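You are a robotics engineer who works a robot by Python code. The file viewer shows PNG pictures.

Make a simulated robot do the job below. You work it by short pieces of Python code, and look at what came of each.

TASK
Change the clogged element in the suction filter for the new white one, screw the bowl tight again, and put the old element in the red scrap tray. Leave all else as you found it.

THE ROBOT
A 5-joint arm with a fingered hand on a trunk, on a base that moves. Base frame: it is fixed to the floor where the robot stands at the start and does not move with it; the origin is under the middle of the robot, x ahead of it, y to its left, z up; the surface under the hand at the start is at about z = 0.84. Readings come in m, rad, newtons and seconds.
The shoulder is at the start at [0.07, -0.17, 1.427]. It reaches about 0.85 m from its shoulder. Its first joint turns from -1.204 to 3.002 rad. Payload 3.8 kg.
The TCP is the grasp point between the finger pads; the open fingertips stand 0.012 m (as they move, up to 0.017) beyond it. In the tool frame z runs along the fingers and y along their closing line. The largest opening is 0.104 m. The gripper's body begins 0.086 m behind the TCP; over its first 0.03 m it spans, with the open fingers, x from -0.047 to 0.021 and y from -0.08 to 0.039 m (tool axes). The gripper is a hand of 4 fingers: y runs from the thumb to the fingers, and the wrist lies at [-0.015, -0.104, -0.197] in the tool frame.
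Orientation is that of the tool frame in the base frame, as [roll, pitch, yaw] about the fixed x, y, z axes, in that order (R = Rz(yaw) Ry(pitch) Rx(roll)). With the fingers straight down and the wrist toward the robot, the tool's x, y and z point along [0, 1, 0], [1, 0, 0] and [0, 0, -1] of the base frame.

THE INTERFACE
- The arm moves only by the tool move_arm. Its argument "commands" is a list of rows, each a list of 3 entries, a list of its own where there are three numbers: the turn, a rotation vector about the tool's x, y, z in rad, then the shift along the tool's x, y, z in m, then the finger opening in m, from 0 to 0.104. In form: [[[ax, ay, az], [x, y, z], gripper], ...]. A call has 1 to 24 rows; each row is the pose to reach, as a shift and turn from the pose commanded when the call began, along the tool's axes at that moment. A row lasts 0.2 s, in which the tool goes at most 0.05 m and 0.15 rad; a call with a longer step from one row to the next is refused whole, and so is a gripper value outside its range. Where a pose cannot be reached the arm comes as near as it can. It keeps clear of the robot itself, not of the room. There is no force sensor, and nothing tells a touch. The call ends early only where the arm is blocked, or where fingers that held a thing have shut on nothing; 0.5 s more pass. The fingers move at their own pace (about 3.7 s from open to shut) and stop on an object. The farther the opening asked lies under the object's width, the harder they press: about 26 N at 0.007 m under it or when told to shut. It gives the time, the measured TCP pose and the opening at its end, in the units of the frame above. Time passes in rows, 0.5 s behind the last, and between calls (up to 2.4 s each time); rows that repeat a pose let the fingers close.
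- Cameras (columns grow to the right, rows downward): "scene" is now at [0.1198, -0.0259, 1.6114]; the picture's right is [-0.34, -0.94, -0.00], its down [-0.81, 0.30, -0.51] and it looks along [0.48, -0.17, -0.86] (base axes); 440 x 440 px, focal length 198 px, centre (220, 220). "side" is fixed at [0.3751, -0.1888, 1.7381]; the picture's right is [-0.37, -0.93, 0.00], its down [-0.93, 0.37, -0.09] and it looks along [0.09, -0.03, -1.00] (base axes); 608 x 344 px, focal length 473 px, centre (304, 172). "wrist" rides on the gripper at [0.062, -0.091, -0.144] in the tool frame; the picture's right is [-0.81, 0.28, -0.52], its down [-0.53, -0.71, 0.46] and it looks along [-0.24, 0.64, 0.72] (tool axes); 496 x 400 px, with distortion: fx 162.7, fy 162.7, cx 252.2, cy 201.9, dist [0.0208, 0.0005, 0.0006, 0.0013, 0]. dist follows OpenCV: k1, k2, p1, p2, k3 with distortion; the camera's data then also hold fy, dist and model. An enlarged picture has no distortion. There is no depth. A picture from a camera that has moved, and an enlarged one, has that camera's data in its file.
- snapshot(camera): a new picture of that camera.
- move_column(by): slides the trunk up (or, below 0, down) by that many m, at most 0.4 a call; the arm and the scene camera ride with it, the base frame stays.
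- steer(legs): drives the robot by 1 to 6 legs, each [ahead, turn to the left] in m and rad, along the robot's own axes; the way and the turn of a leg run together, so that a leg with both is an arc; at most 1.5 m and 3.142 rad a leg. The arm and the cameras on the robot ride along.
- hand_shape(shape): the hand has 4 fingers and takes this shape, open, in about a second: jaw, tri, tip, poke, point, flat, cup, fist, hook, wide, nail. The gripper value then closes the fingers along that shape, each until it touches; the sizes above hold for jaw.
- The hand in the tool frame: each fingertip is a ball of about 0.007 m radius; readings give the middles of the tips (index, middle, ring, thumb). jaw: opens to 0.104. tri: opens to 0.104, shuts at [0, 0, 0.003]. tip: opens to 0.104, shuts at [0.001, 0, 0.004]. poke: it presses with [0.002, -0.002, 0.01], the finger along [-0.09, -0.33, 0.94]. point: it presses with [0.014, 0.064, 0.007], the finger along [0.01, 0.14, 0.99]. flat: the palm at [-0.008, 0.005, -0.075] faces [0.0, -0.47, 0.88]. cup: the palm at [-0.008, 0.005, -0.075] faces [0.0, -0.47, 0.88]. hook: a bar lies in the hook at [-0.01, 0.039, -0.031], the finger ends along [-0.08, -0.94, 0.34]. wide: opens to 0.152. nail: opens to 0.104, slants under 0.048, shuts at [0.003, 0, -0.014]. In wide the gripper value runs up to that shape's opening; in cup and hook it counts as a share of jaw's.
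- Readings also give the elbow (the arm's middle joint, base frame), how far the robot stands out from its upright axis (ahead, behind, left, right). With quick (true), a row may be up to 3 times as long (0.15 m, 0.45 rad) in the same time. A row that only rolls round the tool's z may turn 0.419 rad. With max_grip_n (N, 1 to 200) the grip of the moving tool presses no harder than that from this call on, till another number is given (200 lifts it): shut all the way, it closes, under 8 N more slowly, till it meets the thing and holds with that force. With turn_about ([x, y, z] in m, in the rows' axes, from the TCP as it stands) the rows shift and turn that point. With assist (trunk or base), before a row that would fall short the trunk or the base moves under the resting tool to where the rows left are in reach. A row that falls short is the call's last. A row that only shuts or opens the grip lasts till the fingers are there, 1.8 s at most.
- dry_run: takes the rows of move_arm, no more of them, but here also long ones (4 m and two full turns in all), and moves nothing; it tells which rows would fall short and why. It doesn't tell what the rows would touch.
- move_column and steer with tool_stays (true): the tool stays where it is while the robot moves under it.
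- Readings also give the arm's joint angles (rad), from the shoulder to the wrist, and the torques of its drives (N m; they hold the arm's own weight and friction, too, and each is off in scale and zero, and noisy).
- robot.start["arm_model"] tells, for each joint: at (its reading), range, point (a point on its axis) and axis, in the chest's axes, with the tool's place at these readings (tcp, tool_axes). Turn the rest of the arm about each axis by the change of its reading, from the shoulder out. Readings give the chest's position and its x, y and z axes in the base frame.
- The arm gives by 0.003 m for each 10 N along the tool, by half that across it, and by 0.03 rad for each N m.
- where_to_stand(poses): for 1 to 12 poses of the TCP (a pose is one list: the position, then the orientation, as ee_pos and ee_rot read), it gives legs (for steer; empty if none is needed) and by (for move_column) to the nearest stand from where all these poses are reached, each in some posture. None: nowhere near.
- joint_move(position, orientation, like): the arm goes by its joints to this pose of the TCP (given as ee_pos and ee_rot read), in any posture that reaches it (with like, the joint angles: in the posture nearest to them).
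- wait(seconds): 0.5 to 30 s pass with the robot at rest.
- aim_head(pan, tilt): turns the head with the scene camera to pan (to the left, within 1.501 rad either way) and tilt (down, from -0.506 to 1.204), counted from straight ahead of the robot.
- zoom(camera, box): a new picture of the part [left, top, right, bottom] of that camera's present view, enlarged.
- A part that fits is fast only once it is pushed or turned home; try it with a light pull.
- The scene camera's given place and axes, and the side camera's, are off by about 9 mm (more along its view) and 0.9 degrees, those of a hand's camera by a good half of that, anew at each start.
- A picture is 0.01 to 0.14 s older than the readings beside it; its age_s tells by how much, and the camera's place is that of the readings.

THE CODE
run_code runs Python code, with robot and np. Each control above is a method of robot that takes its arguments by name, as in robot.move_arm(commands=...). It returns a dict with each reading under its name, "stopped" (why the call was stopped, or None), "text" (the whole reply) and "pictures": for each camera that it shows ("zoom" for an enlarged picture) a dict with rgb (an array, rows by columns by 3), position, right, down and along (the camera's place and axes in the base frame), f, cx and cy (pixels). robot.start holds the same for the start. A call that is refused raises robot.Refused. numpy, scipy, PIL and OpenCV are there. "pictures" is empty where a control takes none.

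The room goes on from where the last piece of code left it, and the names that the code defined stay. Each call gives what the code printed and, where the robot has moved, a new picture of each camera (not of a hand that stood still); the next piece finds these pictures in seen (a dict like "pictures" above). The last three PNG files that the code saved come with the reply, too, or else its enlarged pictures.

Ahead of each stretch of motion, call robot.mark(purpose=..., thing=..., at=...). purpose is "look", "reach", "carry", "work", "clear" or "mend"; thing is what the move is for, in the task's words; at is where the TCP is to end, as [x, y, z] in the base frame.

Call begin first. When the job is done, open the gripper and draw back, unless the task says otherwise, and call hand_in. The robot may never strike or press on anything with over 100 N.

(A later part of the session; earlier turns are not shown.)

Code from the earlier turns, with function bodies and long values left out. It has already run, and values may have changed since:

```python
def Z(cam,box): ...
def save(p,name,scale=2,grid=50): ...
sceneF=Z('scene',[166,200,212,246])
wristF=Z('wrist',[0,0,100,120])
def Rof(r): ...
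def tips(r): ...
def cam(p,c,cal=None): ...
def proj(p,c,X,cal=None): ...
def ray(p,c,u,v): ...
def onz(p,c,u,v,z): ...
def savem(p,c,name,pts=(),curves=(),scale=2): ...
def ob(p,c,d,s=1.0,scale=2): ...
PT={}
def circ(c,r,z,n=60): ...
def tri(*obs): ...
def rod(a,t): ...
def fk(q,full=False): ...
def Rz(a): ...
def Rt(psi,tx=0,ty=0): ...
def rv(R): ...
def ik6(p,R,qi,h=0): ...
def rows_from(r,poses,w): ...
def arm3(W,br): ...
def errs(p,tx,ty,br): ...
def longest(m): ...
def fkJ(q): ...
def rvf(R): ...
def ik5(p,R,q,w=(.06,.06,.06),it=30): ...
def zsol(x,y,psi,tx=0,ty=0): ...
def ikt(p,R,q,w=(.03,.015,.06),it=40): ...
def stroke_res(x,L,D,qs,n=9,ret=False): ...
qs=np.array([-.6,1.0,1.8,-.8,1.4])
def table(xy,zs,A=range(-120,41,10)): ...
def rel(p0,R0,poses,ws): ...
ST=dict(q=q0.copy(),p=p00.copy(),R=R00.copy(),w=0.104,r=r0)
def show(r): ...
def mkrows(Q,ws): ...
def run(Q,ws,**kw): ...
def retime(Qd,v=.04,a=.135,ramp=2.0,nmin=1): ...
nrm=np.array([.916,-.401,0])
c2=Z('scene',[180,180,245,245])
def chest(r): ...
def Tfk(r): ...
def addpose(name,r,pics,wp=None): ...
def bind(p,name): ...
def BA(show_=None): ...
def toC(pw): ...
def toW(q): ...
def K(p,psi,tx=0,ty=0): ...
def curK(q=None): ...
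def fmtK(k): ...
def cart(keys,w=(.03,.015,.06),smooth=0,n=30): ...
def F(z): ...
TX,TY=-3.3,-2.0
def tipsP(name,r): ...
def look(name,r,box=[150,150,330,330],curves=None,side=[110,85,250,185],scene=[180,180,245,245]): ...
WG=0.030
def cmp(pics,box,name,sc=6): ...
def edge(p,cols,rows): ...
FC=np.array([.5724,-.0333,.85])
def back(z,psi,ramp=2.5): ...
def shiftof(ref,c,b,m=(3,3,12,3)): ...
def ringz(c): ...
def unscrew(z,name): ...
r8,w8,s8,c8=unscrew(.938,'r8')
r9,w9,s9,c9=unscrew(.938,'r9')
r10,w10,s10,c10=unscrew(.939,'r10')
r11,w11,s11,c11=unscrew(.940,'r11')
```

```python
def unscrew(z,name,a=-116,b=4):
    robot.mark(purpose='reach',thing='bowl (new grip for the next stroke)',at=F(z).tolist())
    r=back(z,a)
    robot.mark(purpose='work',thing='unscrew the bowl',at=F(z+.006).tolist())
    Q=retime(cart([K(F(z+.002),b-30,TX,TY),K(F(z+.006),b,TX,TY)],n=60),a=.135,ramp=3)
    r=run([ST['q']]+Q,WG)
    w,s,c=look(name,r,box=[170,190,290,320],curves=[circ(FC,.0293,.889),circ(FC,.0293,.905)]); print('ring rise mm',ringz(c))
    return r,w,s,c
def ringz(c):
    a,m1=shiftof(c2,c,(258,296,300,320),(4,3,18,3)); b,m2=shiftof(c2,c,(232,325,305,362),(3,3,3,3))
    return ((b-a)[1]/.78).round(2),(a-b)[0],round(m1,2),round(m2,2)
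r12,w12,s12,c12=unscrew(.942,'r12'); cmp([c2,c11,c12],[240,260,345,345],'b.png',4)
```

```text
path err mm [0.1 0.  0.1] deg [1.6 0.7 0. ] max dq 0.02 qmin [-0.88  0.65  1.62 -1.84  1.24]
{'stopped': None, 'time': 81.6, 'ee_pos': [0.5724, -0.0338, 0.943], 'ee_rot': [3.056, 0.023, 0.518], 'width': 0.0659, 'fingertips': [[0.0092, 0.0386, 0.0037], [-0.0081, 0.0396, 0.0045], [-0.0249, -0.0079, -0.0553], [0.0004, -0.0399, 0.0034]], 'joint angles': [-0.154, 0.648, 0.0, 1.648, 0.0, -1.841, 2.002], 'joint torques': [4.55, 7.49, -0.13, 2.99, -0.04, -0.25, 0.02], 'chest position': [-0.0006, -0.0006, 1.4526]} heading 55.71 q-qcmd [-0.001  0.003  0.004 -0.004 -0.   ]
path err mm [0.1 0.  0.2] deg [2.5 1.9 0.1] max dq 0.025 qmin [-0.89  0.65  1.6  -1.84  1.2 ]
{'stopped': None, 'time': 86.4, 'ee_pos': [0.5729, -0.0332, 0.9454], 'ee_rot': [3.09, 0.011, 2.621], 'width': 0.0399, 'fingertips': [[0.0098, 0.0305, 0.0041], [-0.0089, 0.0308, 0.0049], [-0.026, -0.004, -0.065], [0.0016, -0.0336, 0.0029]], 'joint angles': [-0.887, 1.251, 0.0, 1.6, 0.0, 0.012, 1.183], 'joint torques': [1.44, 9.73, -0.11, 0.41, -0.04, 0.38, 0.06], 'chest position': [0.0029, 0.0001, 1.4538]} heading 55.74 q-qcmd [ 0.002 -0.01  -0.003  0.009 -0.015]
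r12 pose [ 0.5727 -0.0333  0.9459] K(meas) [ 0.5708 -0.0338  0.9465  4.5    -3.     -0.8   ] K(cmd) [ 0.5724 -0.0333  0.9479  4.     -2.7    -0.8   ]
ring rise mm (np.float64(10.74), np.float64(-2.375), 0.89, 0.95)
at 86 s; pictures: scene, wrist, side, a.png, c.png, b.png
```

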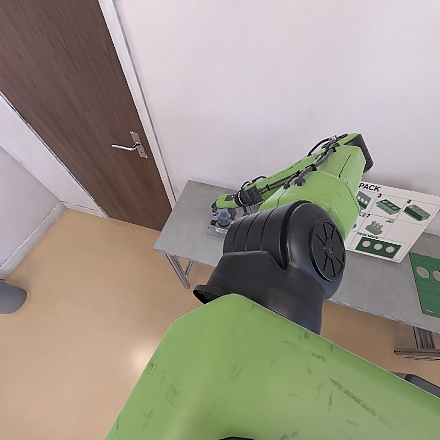

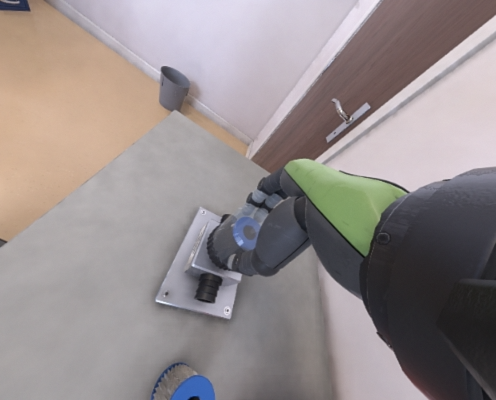

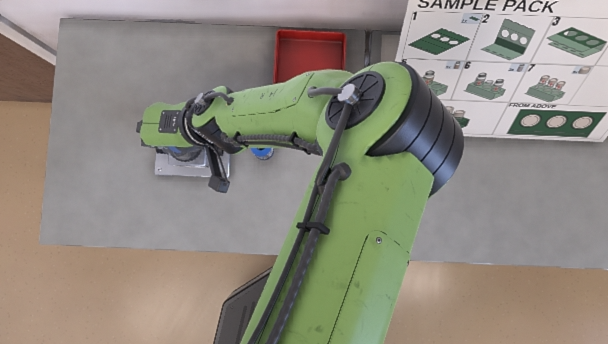

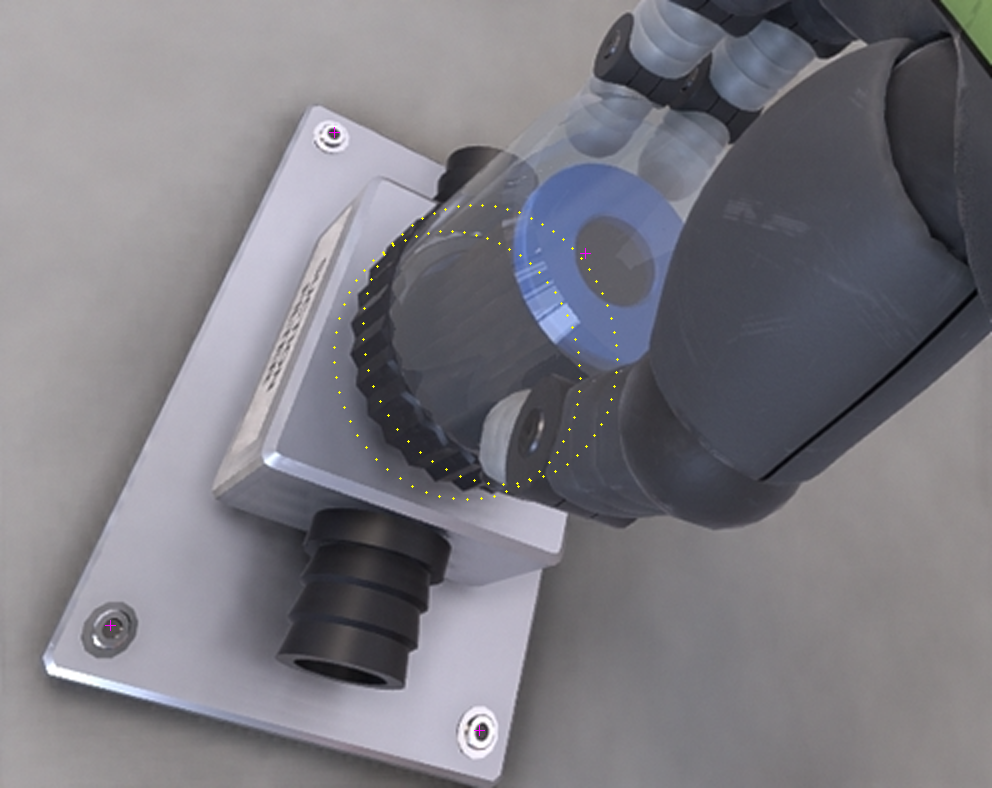

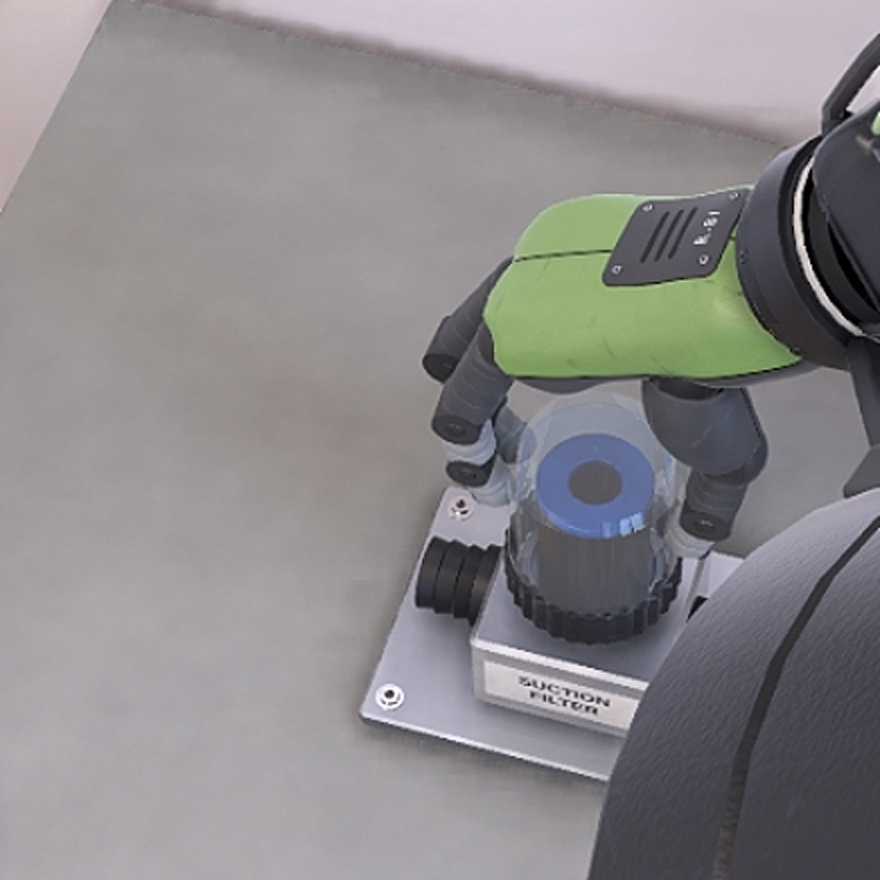

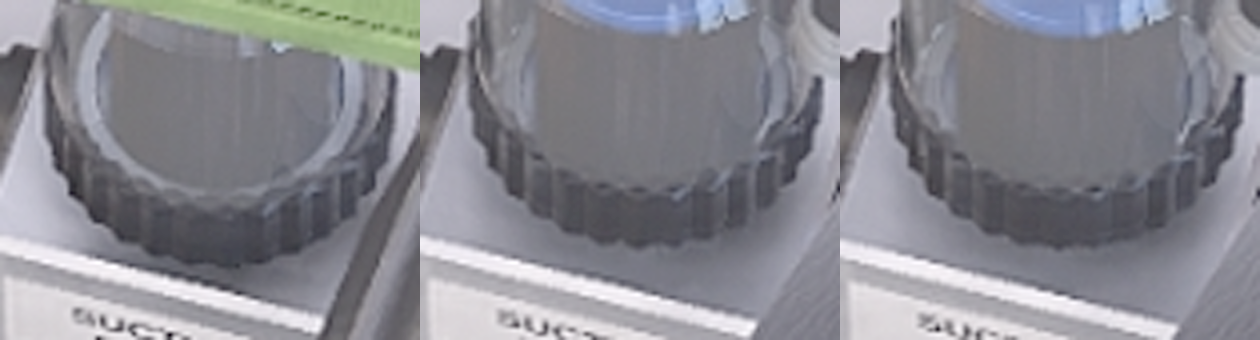

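```python
r13,w13,s13,c13=unscrew(.943,'r13'); cmp([c2,c12,c13],[240,260,345,345],'b.png',4)
```

```text
path err mm [0.1 0.  0.2] deg [2.3 1.4 0.1] max dq 0.024 qmin [-0.89  0.65  1.6  -1.84  1.2 ]
{'stopped': None, 'time': 91.7, 'ee_pos': [0.5714, -0.034, 0.9454], 'ee_rot': [3.056, 0.024, 0.526], 'width': 0.0662, 'fingertips': [[0.0092, 0.0389, 0.0042], [-0.0084, 0.0396, 0.0042], [-0.0249, -0.0067, -0.0546], [-0.0006, -0.0411, 0.0037]], 'joint angles': [-0.157, 0.649, 0.0, 1.656, 0.0, -1.843, 1.998], 'joint torques': [3.87, 7.86, -0.09, 2.79, -0.04, -0.12, 0.08], 'chest position': [-0.0002, -0.0001, 1.4535]} heading 55.71 q-qcmd [-0.004  0.002  0.009 -0.003 -0.004]
path err mm [0.2 0.  0.2] deg [2.7 2.2 0.1] max dq 0.025 qmin [-0.89  0.65  1.6  -1.84  1.21]
{'stopped': None, 'time': 96.8, 'ee_pos': [0.5716, -0.0348, 0.9479], 'ee_rot': [3.1, 0.002, 2.622], 'width': 0.0424, 'fingertips': [[0.0079, 0.0304, 0.0043], [-0.0081, 0.0298, 0.0025], [-0.0247, -0.0031, -0.0661], [-0.0007, -0.0347, 0.0036]], 'joint angles': [-0.897, 1.269, 0.0, 1.602, 0.0, 0.019, 1.206], 'joint torques': [1.99, 9.27, -0.02, 0.12, -0.04, 0.2, -0.01], 'chest position': [0.0029, -0.0001, 1.4517]} heading 55.74 q-qcmd [-0.003 -0.     0.     0.009 -0.004]
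r13 pose [ 0.5717 -0.0335  0.9473] K(meas) [ 0.5703 -0.0333  0.9486  4.5    -2.5    -0.2   ] K(cmd) [ 0.5724 -0.0333  0.9489  4.1    -2.5    -0.4   ]
ring rise mm (np.float64(11.06), np.float64(-1.75), 0.91, 0.96)
at 97 s; pictures: scene, wrist, side, a.png, c.png, b.png
```

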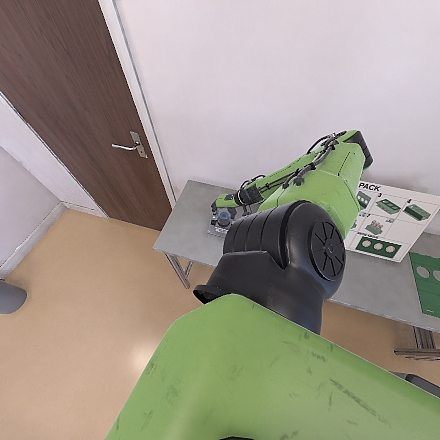

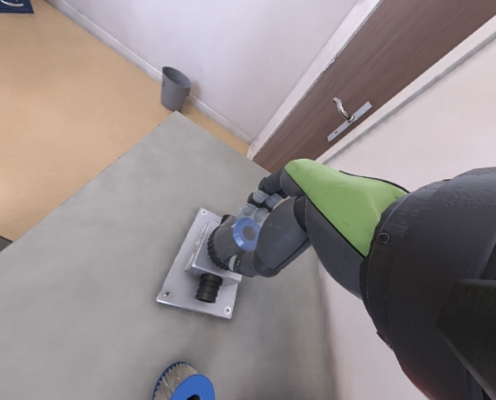

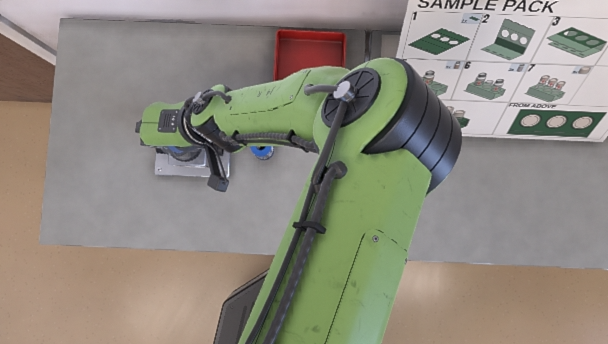

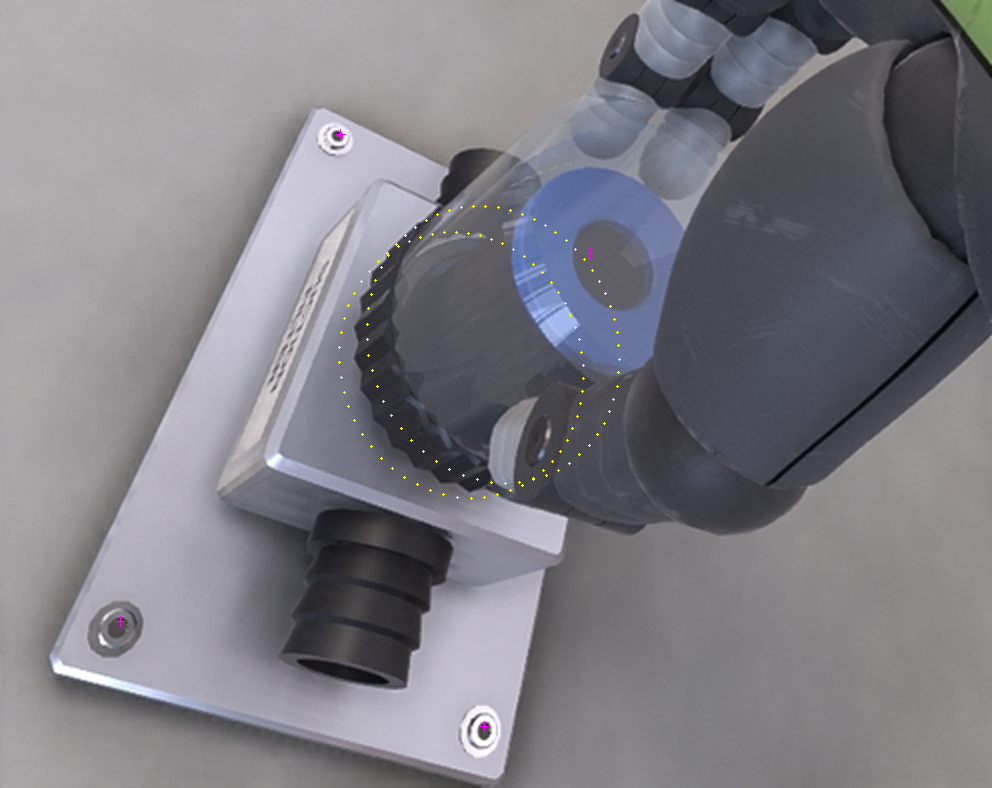

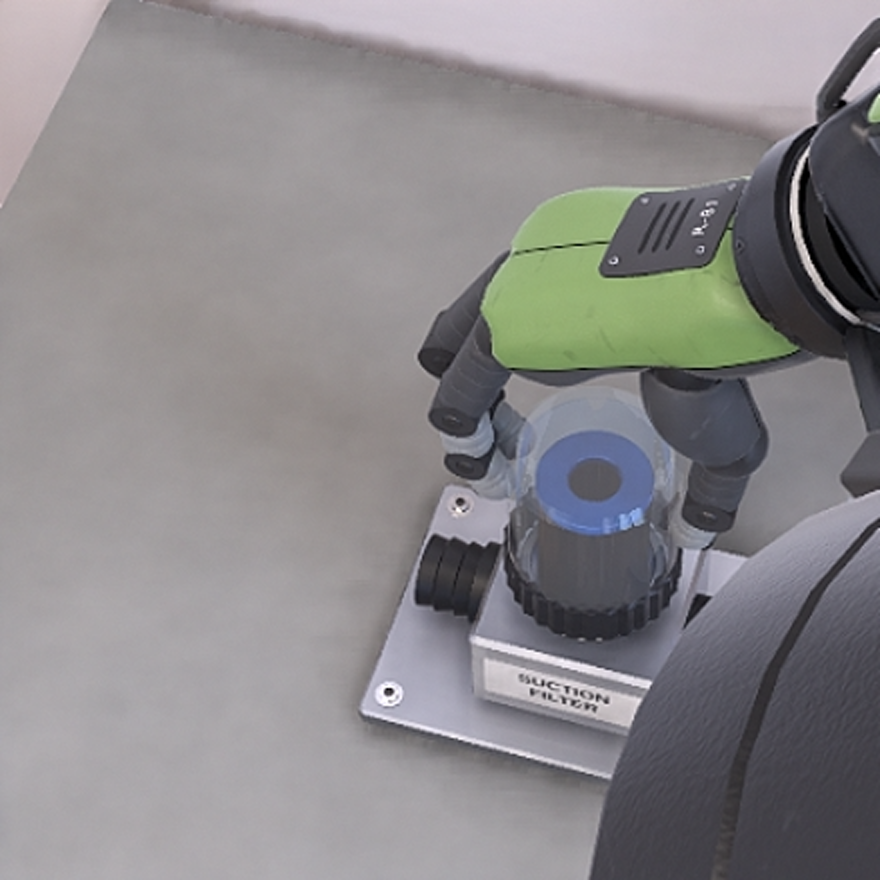

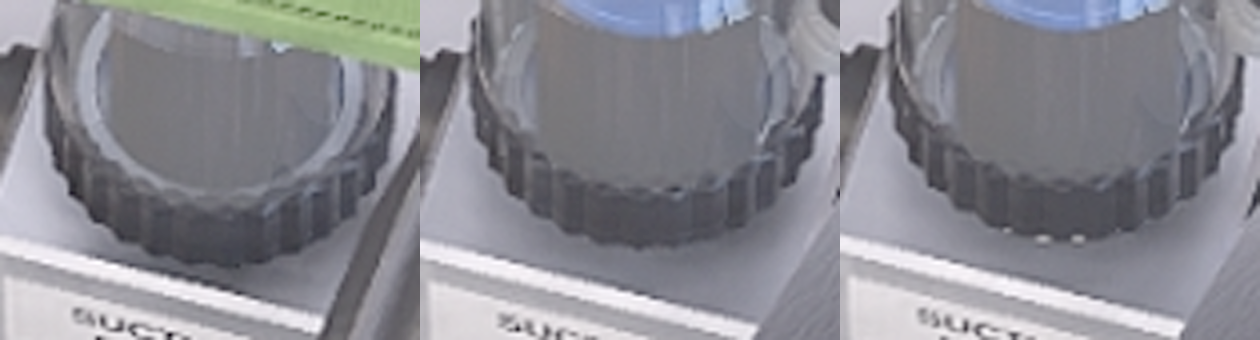

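```python
r14,w14,s14,c14=unscrew(.944,'r14'); cmp([c2,c13,c14],[240,260,345,345],'b.png',4)
```

```text
path err mm [0.1 0.  0.2] deg [2.4 1.4 0.1] max dq 0.025 qmin [-0.9   0.65  1.6  -1.84  1.21]
{'stopped': None, 'time': 101.7, 'ee_pos': [0.5731, -0.0321, 0.9469], 'ee_rot': [3.055, 0.023, 0.525], 'width': 0.0651, 'fingertips': [[0.009, 0.039, 0.0036], [-0.0083, 0.039, 0.0041], [-0.0257, -0.0065, -0.0551], [-0.0004, -0.04, 0.0032]], 'joint angles': [-0.154, 0.649, 0.0, 1.655, 0.0, -1.843, 1.997], 'joint torques': [4.52, 7.47, -0.31, 2.85, -0.05, -0.25, 0.03], 'chest position': [-0.0002, -0.0007, 1.4548]} heading 55.71 q-qcmd [-0.     0.001  0.005  0.    -0.006]
path err mm [0.2 0.  0.2] deg [3.  2.6 0.1] max dq 0.025 qmin [-0.9   0.65  1.6  -1.84  1.22]
{'stopped': None, 'time': 106.7, 'ee_pos': [0.5725, -0.033, 0.9512], 'ee_rot': [3.108, 0.0, 2.621], 'width': 0.0435, 'fingertips': [[0.0092, 0.0312, 0.0041], [-0.0086, 0.0311, 0.0036], [-0.0253, -0.0044, -0.0662], [-0.0008, -0.0331, 0.0028]], 'joint angles': [-0.906, 1.29, 0.0, 1.604, 0.0, 0.017, 1.229], 'joint torques': [0.53, 7.63, -0.11, 0.65, -0.03, 0.25, 0.08], 'chest position': [-0.0006, -0.0004, 1.453]} heading 55.7 q-qcmd [-0.007  0.013  0.004 -0.001  0.007]
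r14 pose [ 0.5716 -0.0331  0.9515] K(meas) [ 0.5722 -0.0332  0.9511  4.4    -2.     -0.    ] K(cmd) [ 0.5725 -0.0332  0.9499  4.1    -2.4    -0.    ]
ring rise mm (np.float64(13.94), np.float64(-0.5), 0.87, 0.95)
at 107 s; pictures: scene, wrist, side, a.png, c.png, b.png
```

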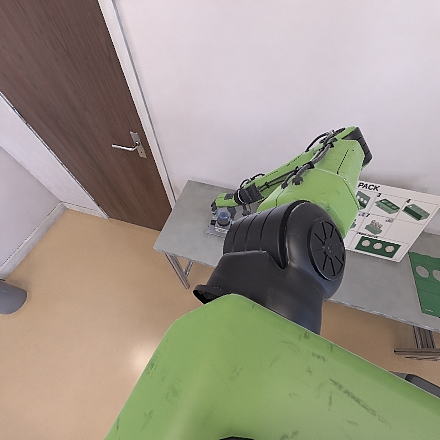

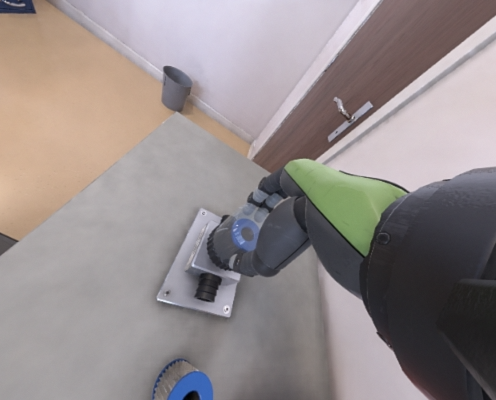

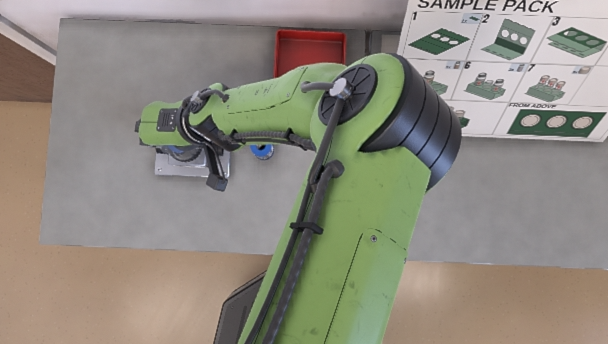

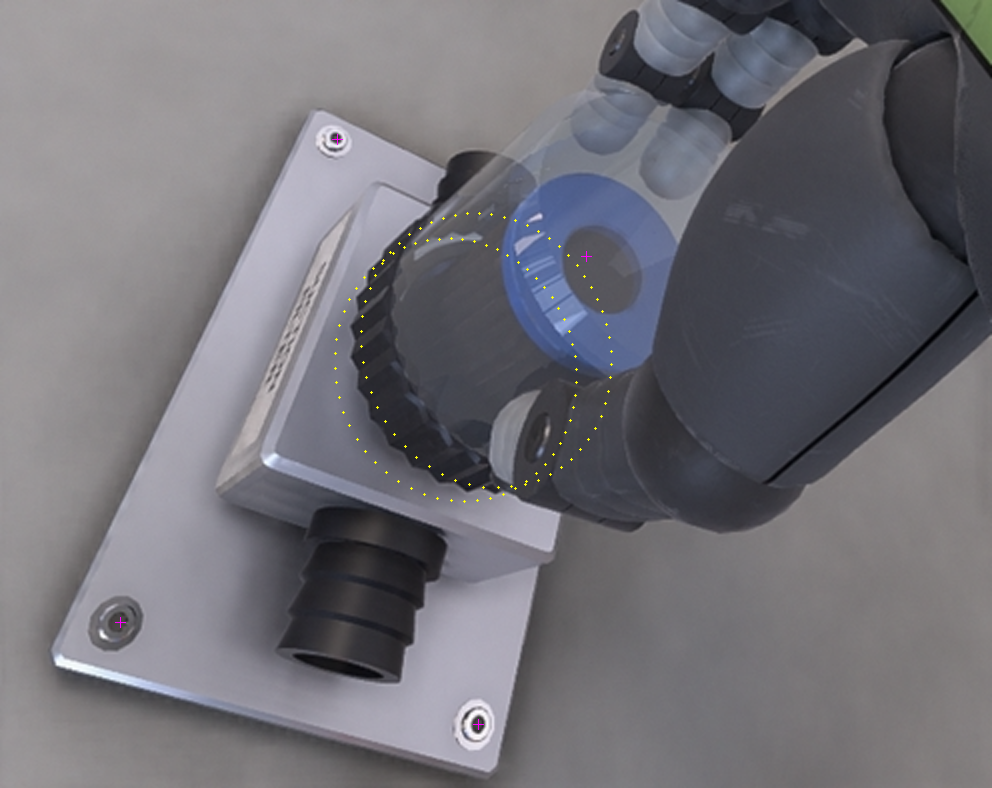

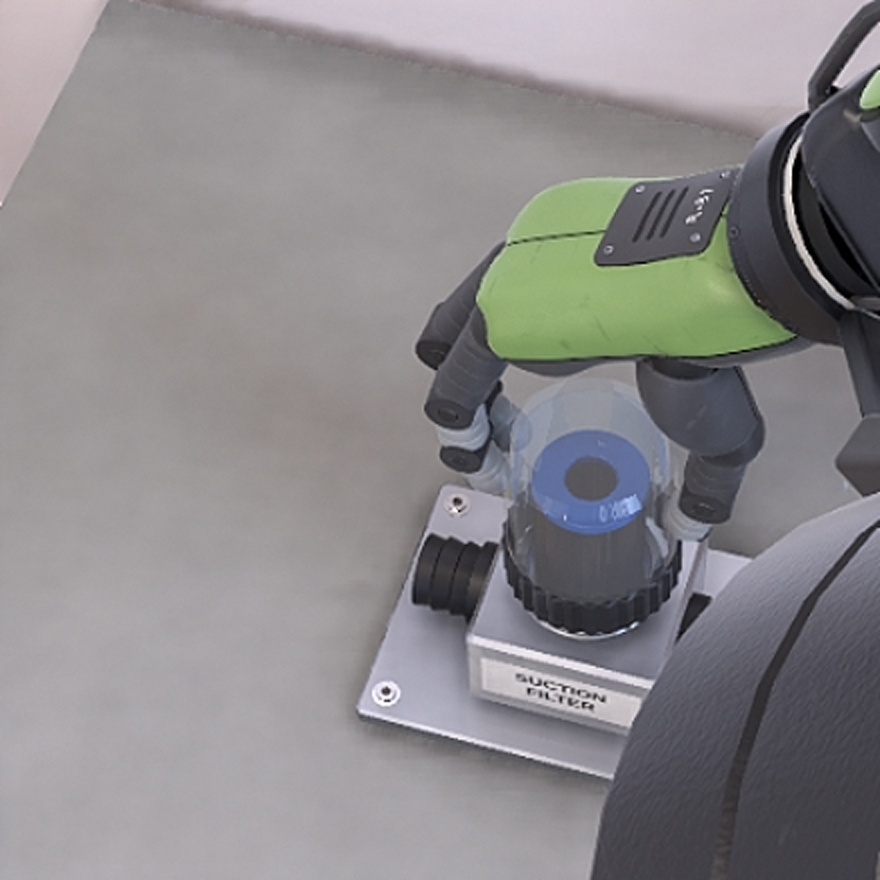

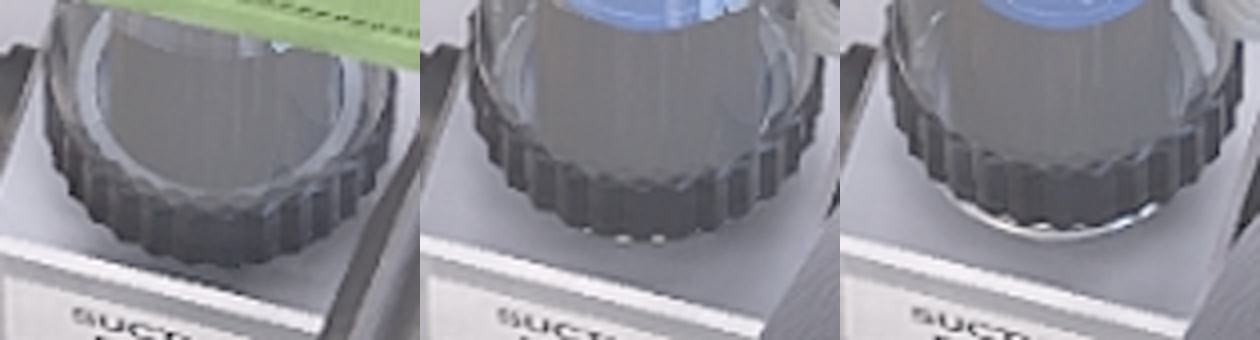

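```python
PARK=np.array([.480,.022])
robot.mark(purpose='carry',thing='bowl, off the filter to a free place on the table',at=[.480,.022,.886])
r15=show(robot.move_column(by=0.033)); print(r15['trunk travel left (down, up)']); CHP=np.array([0,0,1.486])
def bowlc(c,zb): return [circ(c,.0293,zb),circ(c,.0293,zb+.016),circ(c,.0272,zb+.062),circ(c,.025,zb+.0665)]
w15,s15,c15=look('r15',r15,box=[170,190,290,320],curves=bowlc(FC,.937)); savem(c15,'scene','c.png',[PT['sBL'],PT['old']],bowlc(FC,.937))
```

```text
{'stopped': None, 'time': 107.8, 'ee_pos': [0.5729, -0.0328, 0.9842], 'ee_rot': [3.106, 0.001, 2.62], 'width': 0.0427, 'fingertips': [[0.0092, 0.0312, 0.0041], [-0.0076, 0.0298, 0.0036], [-0.0253, -0.0044, -0.0662], [-0.0008, -0.0331, 0.0028]], 'joint angles': [-0.904, 1.288, 0.0, 1.606, 0.0, 0.016, 1.229], 'joint torques': [1.58, 7.73, -0.07, 0.91, -0.02, 0.2, 0.09], 'chest position': [0.0009, -0.0006, 1.4873]} heading 55.71 q-qcmd [-0.005  0.011  0.006 -0.002  0.007]
[-0.939, 0.001]
r15 pose [ 0.5724 -0.0324  0.9848] K(meas) [ 0.5717 -0.032   0.9842  4.4    -2.1     0.1   ] K(cmd) [ 0.5725 -0.0332  0.9829  4.1    -2.4    -0.    ]
at 108 s; pictures: scene, wrist, side, a.png, b.png, c.png
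```

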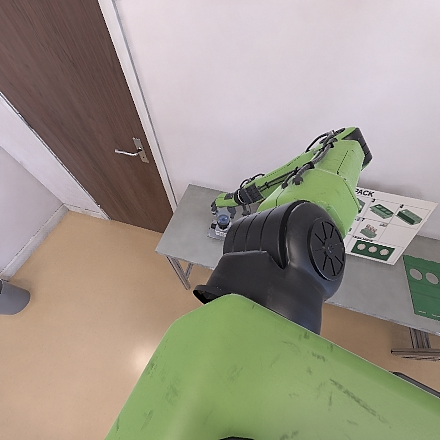

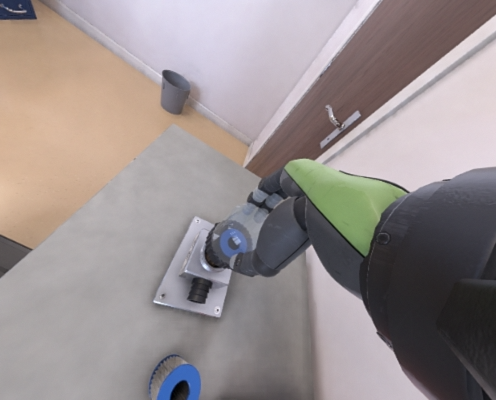

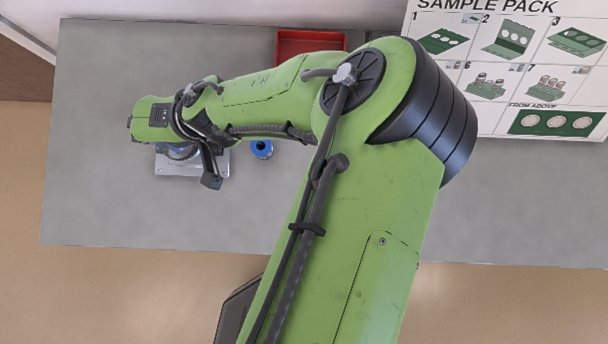

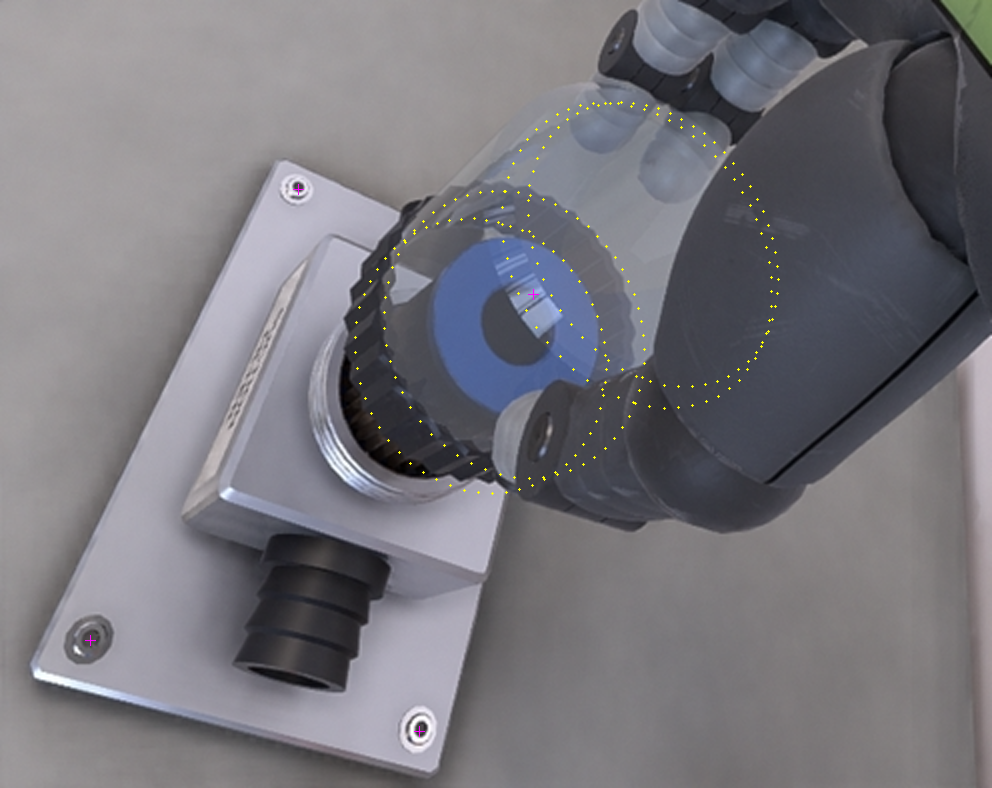

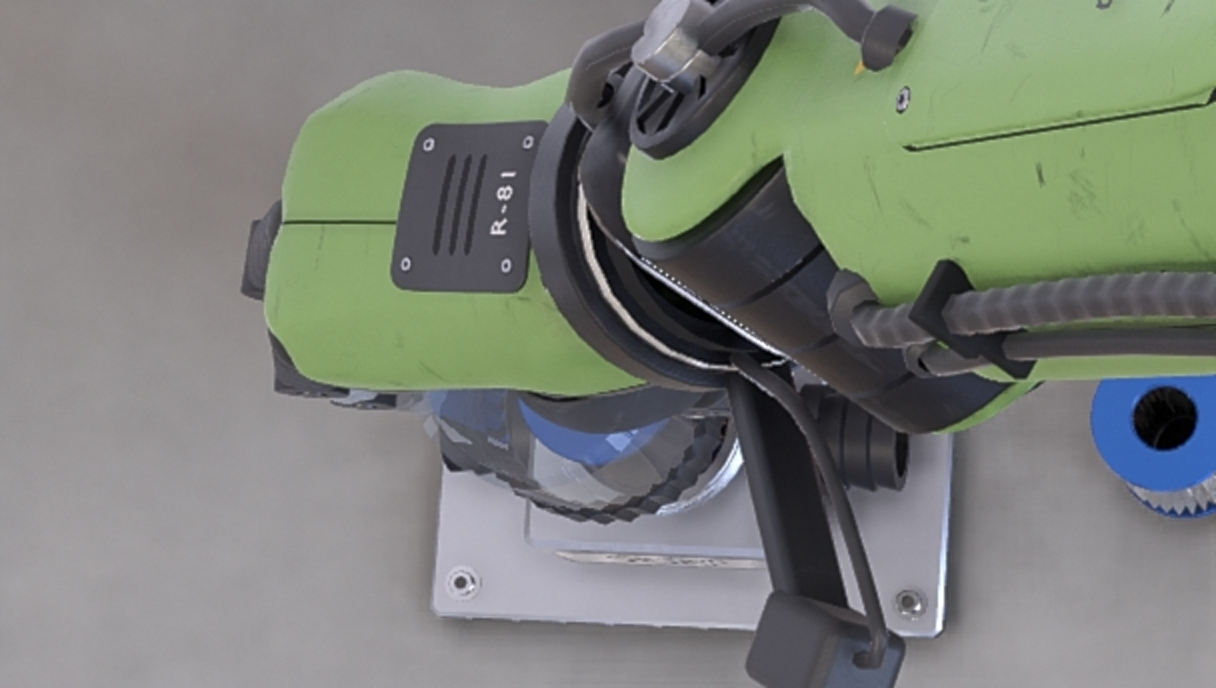

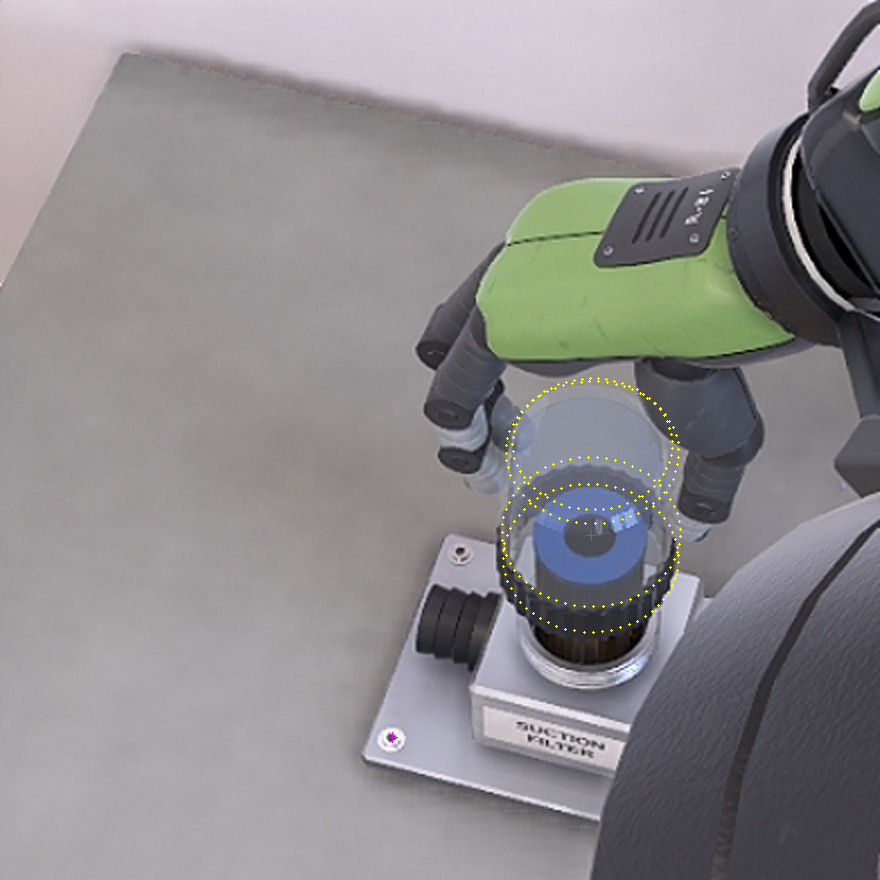

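```python
def table2(xy,zs,tx,ty,A=range(-100,41,10)):
    print('       '+' '.join('%4d'%a for a in A))
    for z in zs:
        out=[]
        for a in A:
            best=1e9
            for qi in (qs,np.array([-.95,1.5,1.7,0,1.4])):
                q,e=ikt(toC(np.r_[xy[:2],z]),Rt(*np.radians([a,tx,ty])),qi,w=(.02,.02,.06),it=20); best=min(best,np.degrees(np.linalg.norm(e[3:]))+1000*np.linalg.norm(e[:3]))
            out.append('%4.1f'%best if best<10 else '%4.0f'%best)
        print('%.3f '%z,' '.join(out))
table2(FC,[1.02,1.01,1.0,.99,.98],-2.6,-.5); table2(PARK,[1.01,.99,.97,.95,.93,.91,.886],-2.6,-.5)
sp=robot.start['pictures']; e1,e2=onz(sp['side'],'side',41,243,.84),onz(sp['side'],'side',358,256,.84); print(e1@nrm,e2@nrm,PARK@nrm[:2],FC@nrm)
```

```text
-100  -90  -80  -70  -60  -50  -40  -30  -20  -10    0   10   20   30   40
1.020   5.0  5.1  5.3  5.2  4.3  1.8  2.9   16   23   26   21   15  9.7  3.9  1.6
1.010   4.1  4.2  4.3  4.3  3.6  1.8  1.3  5.6   16   20   16   11  5.4  0.4  6.1
1.000   3.3  3.3  3.4  3.4  2.9  1.6  0.5  3.4  6.6  9.7   10  6.0  0.7  5.2   11
0.990   2.5  2.4  2.5  2.5  2.2  1.4  0.1  2.0  3.9  5.1  4.4  1.1  3.9  9.8   16
0.980   1.6  1.5  1.6  1.7  1.5  1.0  0.1  1.1  2.0  2.1  0.6  2.8  7.8   14   20
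       -100  -90  -80  -70  -60  -50  -40  -30  -20  -10    0   10   20   30   40
1.010   6.8  6.8  6.4  5.6  4.6  3.6  2.8  2.4  2.7  3.5  4.6  5.6  5.5  2.0  3.5
0.990   8.0  8.1  7.7  7.0  6.0  4.8  3.7  2.6  1.8  1.2  0.3  1.4  4.5  9.4   16
0.970   9.2  9.4  9.1  8.4  7.3  6.0  4.5  2.9  1.3  0.5  2.8  6.0   11   16   23
0.950    10   11   10  9.6  8.5  7.0  5.3  3.3  1.0  1.7  5.0  9.3   15   21   29
0.930    11   12   12   11  9.6  8.0  6.0  3.6  0.8  2.6  6.7   12   18   25   33
0.910    13   13   13   12   11  8.9  6.6  3.9  0.6  3.3  8.0   14   20   28   36
0.886    14   14   14   13   12  9.8  7.3  4.3  0.5  3.9  9.2   15   23   30   38
0.35124187429120435 0.35179803648096564 0.430858 0.5376717000000001
at 108 s; pictures: none, as the robot has not moved
```

```python
print('plate corner bottom',tri((sceneF,'scene',727,697),(wristF,'wrist',88,763)))
def PK(z): return np.r_[PARK,z]
bx,by=-2.6,-.5
Qd=cart([K(F(.988),-28,bx,by),K(F(1.006),-41,bx,by),K(.85*F(1.010)+.15*PK(1.010),-40,bx,by),K(.3*F(1.008)+.7*PK(1.008),-32,bx,by),K(PK(.975),-22,bx,by),K(PK(.90),-19,bx,by)],smooth=60)
Q=retime(Qd,v=.028,a=.13,ramp=2)
q=Q[-1]
Q=Q[:-1]
for z in (.895,.8895,.8865):
    q,e=ikt(toC(PK(z)),Rt(*np.radians([-19,bx,by])),q); Q.append(q)
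bt=Rt(*np.radians([0,bx,by])).T@[0,0,-1]
for q in Q:
    p,R=toW(q); b=p+R@bt*.046; print(fmtK(curK(q)),'bottom off',np.linalg.norm((b-FC)[:2]).round(4),b[2].round(4),q.round(2))
print(len(Q))
```

```text
plate corner bottom [ 0.49989767 -0.0770344   0.84106229]
path err mm [0.2 0.  0.3] deg [3.2 2.5 0.1] max dq 0.034 qmin [-0.92  0.63  1.6  -0.92  0.86]
[ 0.5725 -0.0332  0.9831  2.5    -2.      0.6   ] bottom off 0.001 0.9371 [-0.9   1.28  1.61  0.    1.25]
[ 0.5725 -0.0332  0.9838 -2.5    -0.8     1.8   ] bottom off 0.0022 0.9379 [-0.91  1.29  1.63 -0.06  1.35]
[ 0.5725 -0.0331  0.9847 -8.9     0.6    -0.1   ] bottom off 0.0023 0.9388 [-0.92  1.3   1.7  -0.22  1.43]
[  0.5725  -0.0331   0.9858 -15.4      0.5     -2.4   ] bottom off 0.0027 0.9399 [-0.9   1.28  1.76 -0.39  1.47]
[  0.5725  -0.0332   0.9872 -22.3     -0.2     -2.8   ] bottom off 0.0025 0.9413 [-0.88  1.25  1.8  -0.52  1.52]
[  0.5724  -0.0332   0.9905 -29.1     -1.      -2.6   ] bottom off 0.002 0.9445 [-0.86  1.23  1.84 -0.63  1.6 ]
[  0.5724  -0.0333   0.999  -36.      -1.7     -2.1   ] bottom off 0.0014 0.953 [-0.87  1.24  1.89 -0.75  1.72]
[  0.5631  -0.0277   1.0086 -40.4     -2.1     -1.5   ] bottom off 0.0106 0.9626 [-0.88  1.26  1.96 -0.85  1.8 ]
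[  0.5408  -0.0143   1.0093 -37.3     -1.6     -2.    ] bottom off 0.0365 0.9633 [-0.85  1.19  2.02 -0.9   1.68]
[  0.5185  -0.001    1.008  -33.7     -1.      -2.    ] bottom off 0.0627 0.9621 [-0.82  1.12  2.07 -0.92  1.55]
[  0.4987   0.0109   0.9971 -28.8     -0.5     -1.1   ] bottom off 0.0864 0.9511 [-0.79  1.02  2.07 -0.87  1.39]
[  0.484    0.0196   0.9776 -23.3     -0.8      0.1   ] bottom off 0.1041 0.9316 [-0.76  0.91  2.02 -0.76  1.21]
[  0.4801   0.022    0.9521 -21.1     -1.6      0.5   ] bottom off 0.1087 0.9062 [-0.71  0.8   1.93 -0.67  1.07]
[  0.48     0.022    0.9261 -20.      -2.1      0.3   ] bottom off 0.1084 0.8801 [-0.66  0.71  1.84 -0.6   0.96]
[  0.48     0.022    0.9065 -19.2     -2.4     -0.1   ] bottom off 0.108 0.8605 [-0.63  0.65  1.76 -0.54  0.88]
[  0.48    0.022   0.895 -19.     -2.5    -0.3  ] bottom off 0.1079 0.849 [-0.6   0.62  1.71 -0.51  0.85]
[  0.48     0.022    0.8895 -19.      -2.5     -0.3   ] bottom off 0.1078 0.8435 [-0.59  0.61  1.69 -0.5   0.83]
[  0.48     0.022    0.8865 -19.      -2.5     -0.4   ] bottom off 0.1078 0.8405 [-0.59  0.6   1.68 -0.49  0.82]
18
at 108 s; pictures: none, as the robot has not moved
```

```python
r16=run(Q,WG)
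w16,s16,c16=look('r16',r16,box=[170,190,290,320],curves=bowlc(PARK,.841),side=[110,140,250,260],scene=[175,205,240,270]); savem(c16,'scene','c.png',[PT['sBL'],PT['old']],bowlc(PARK,.841))
```

```text
{'stopped': None, 'time': 111.6, 'ee_pos': [0.4804, 0.0222, 0.8896], 'ee_rot': [3.096, 0.006, 2.212], 'width': 0.0428, 'fingertips': [[0.0092, 0.0312, 0.0041], [-0.0081, 0.03, 0.0036], [-0.0253, -0.0044, -0.0662], [-0.0009, -0.0332, 0.003]], 'joint angles': [-0.59, 0.604, 0.0, 1.686, 0.0, -0.497, 0.822], 'joint torques': [-1.93, 4.59, -0.07, 2.43, -0.03, 0.23, -0.04], 'chest position': [-0.0013, -0.0004, 1.4867]} heading 55.71 q-qcmd [-0.003  0.004  0.008 -0.006  0.001]
r16 pose [0.4793 0.0225 0.8896] K(meas) [  0.4801   0.0223   0.8885 -18.8     -2.6     -0.5   ] K(cmd) [  0.48     0.022    0.8865 -19.      -2.5     -0.4   ]
at 112 s; pictures: scene, wrist, side, a.png, b.png, c.png
```

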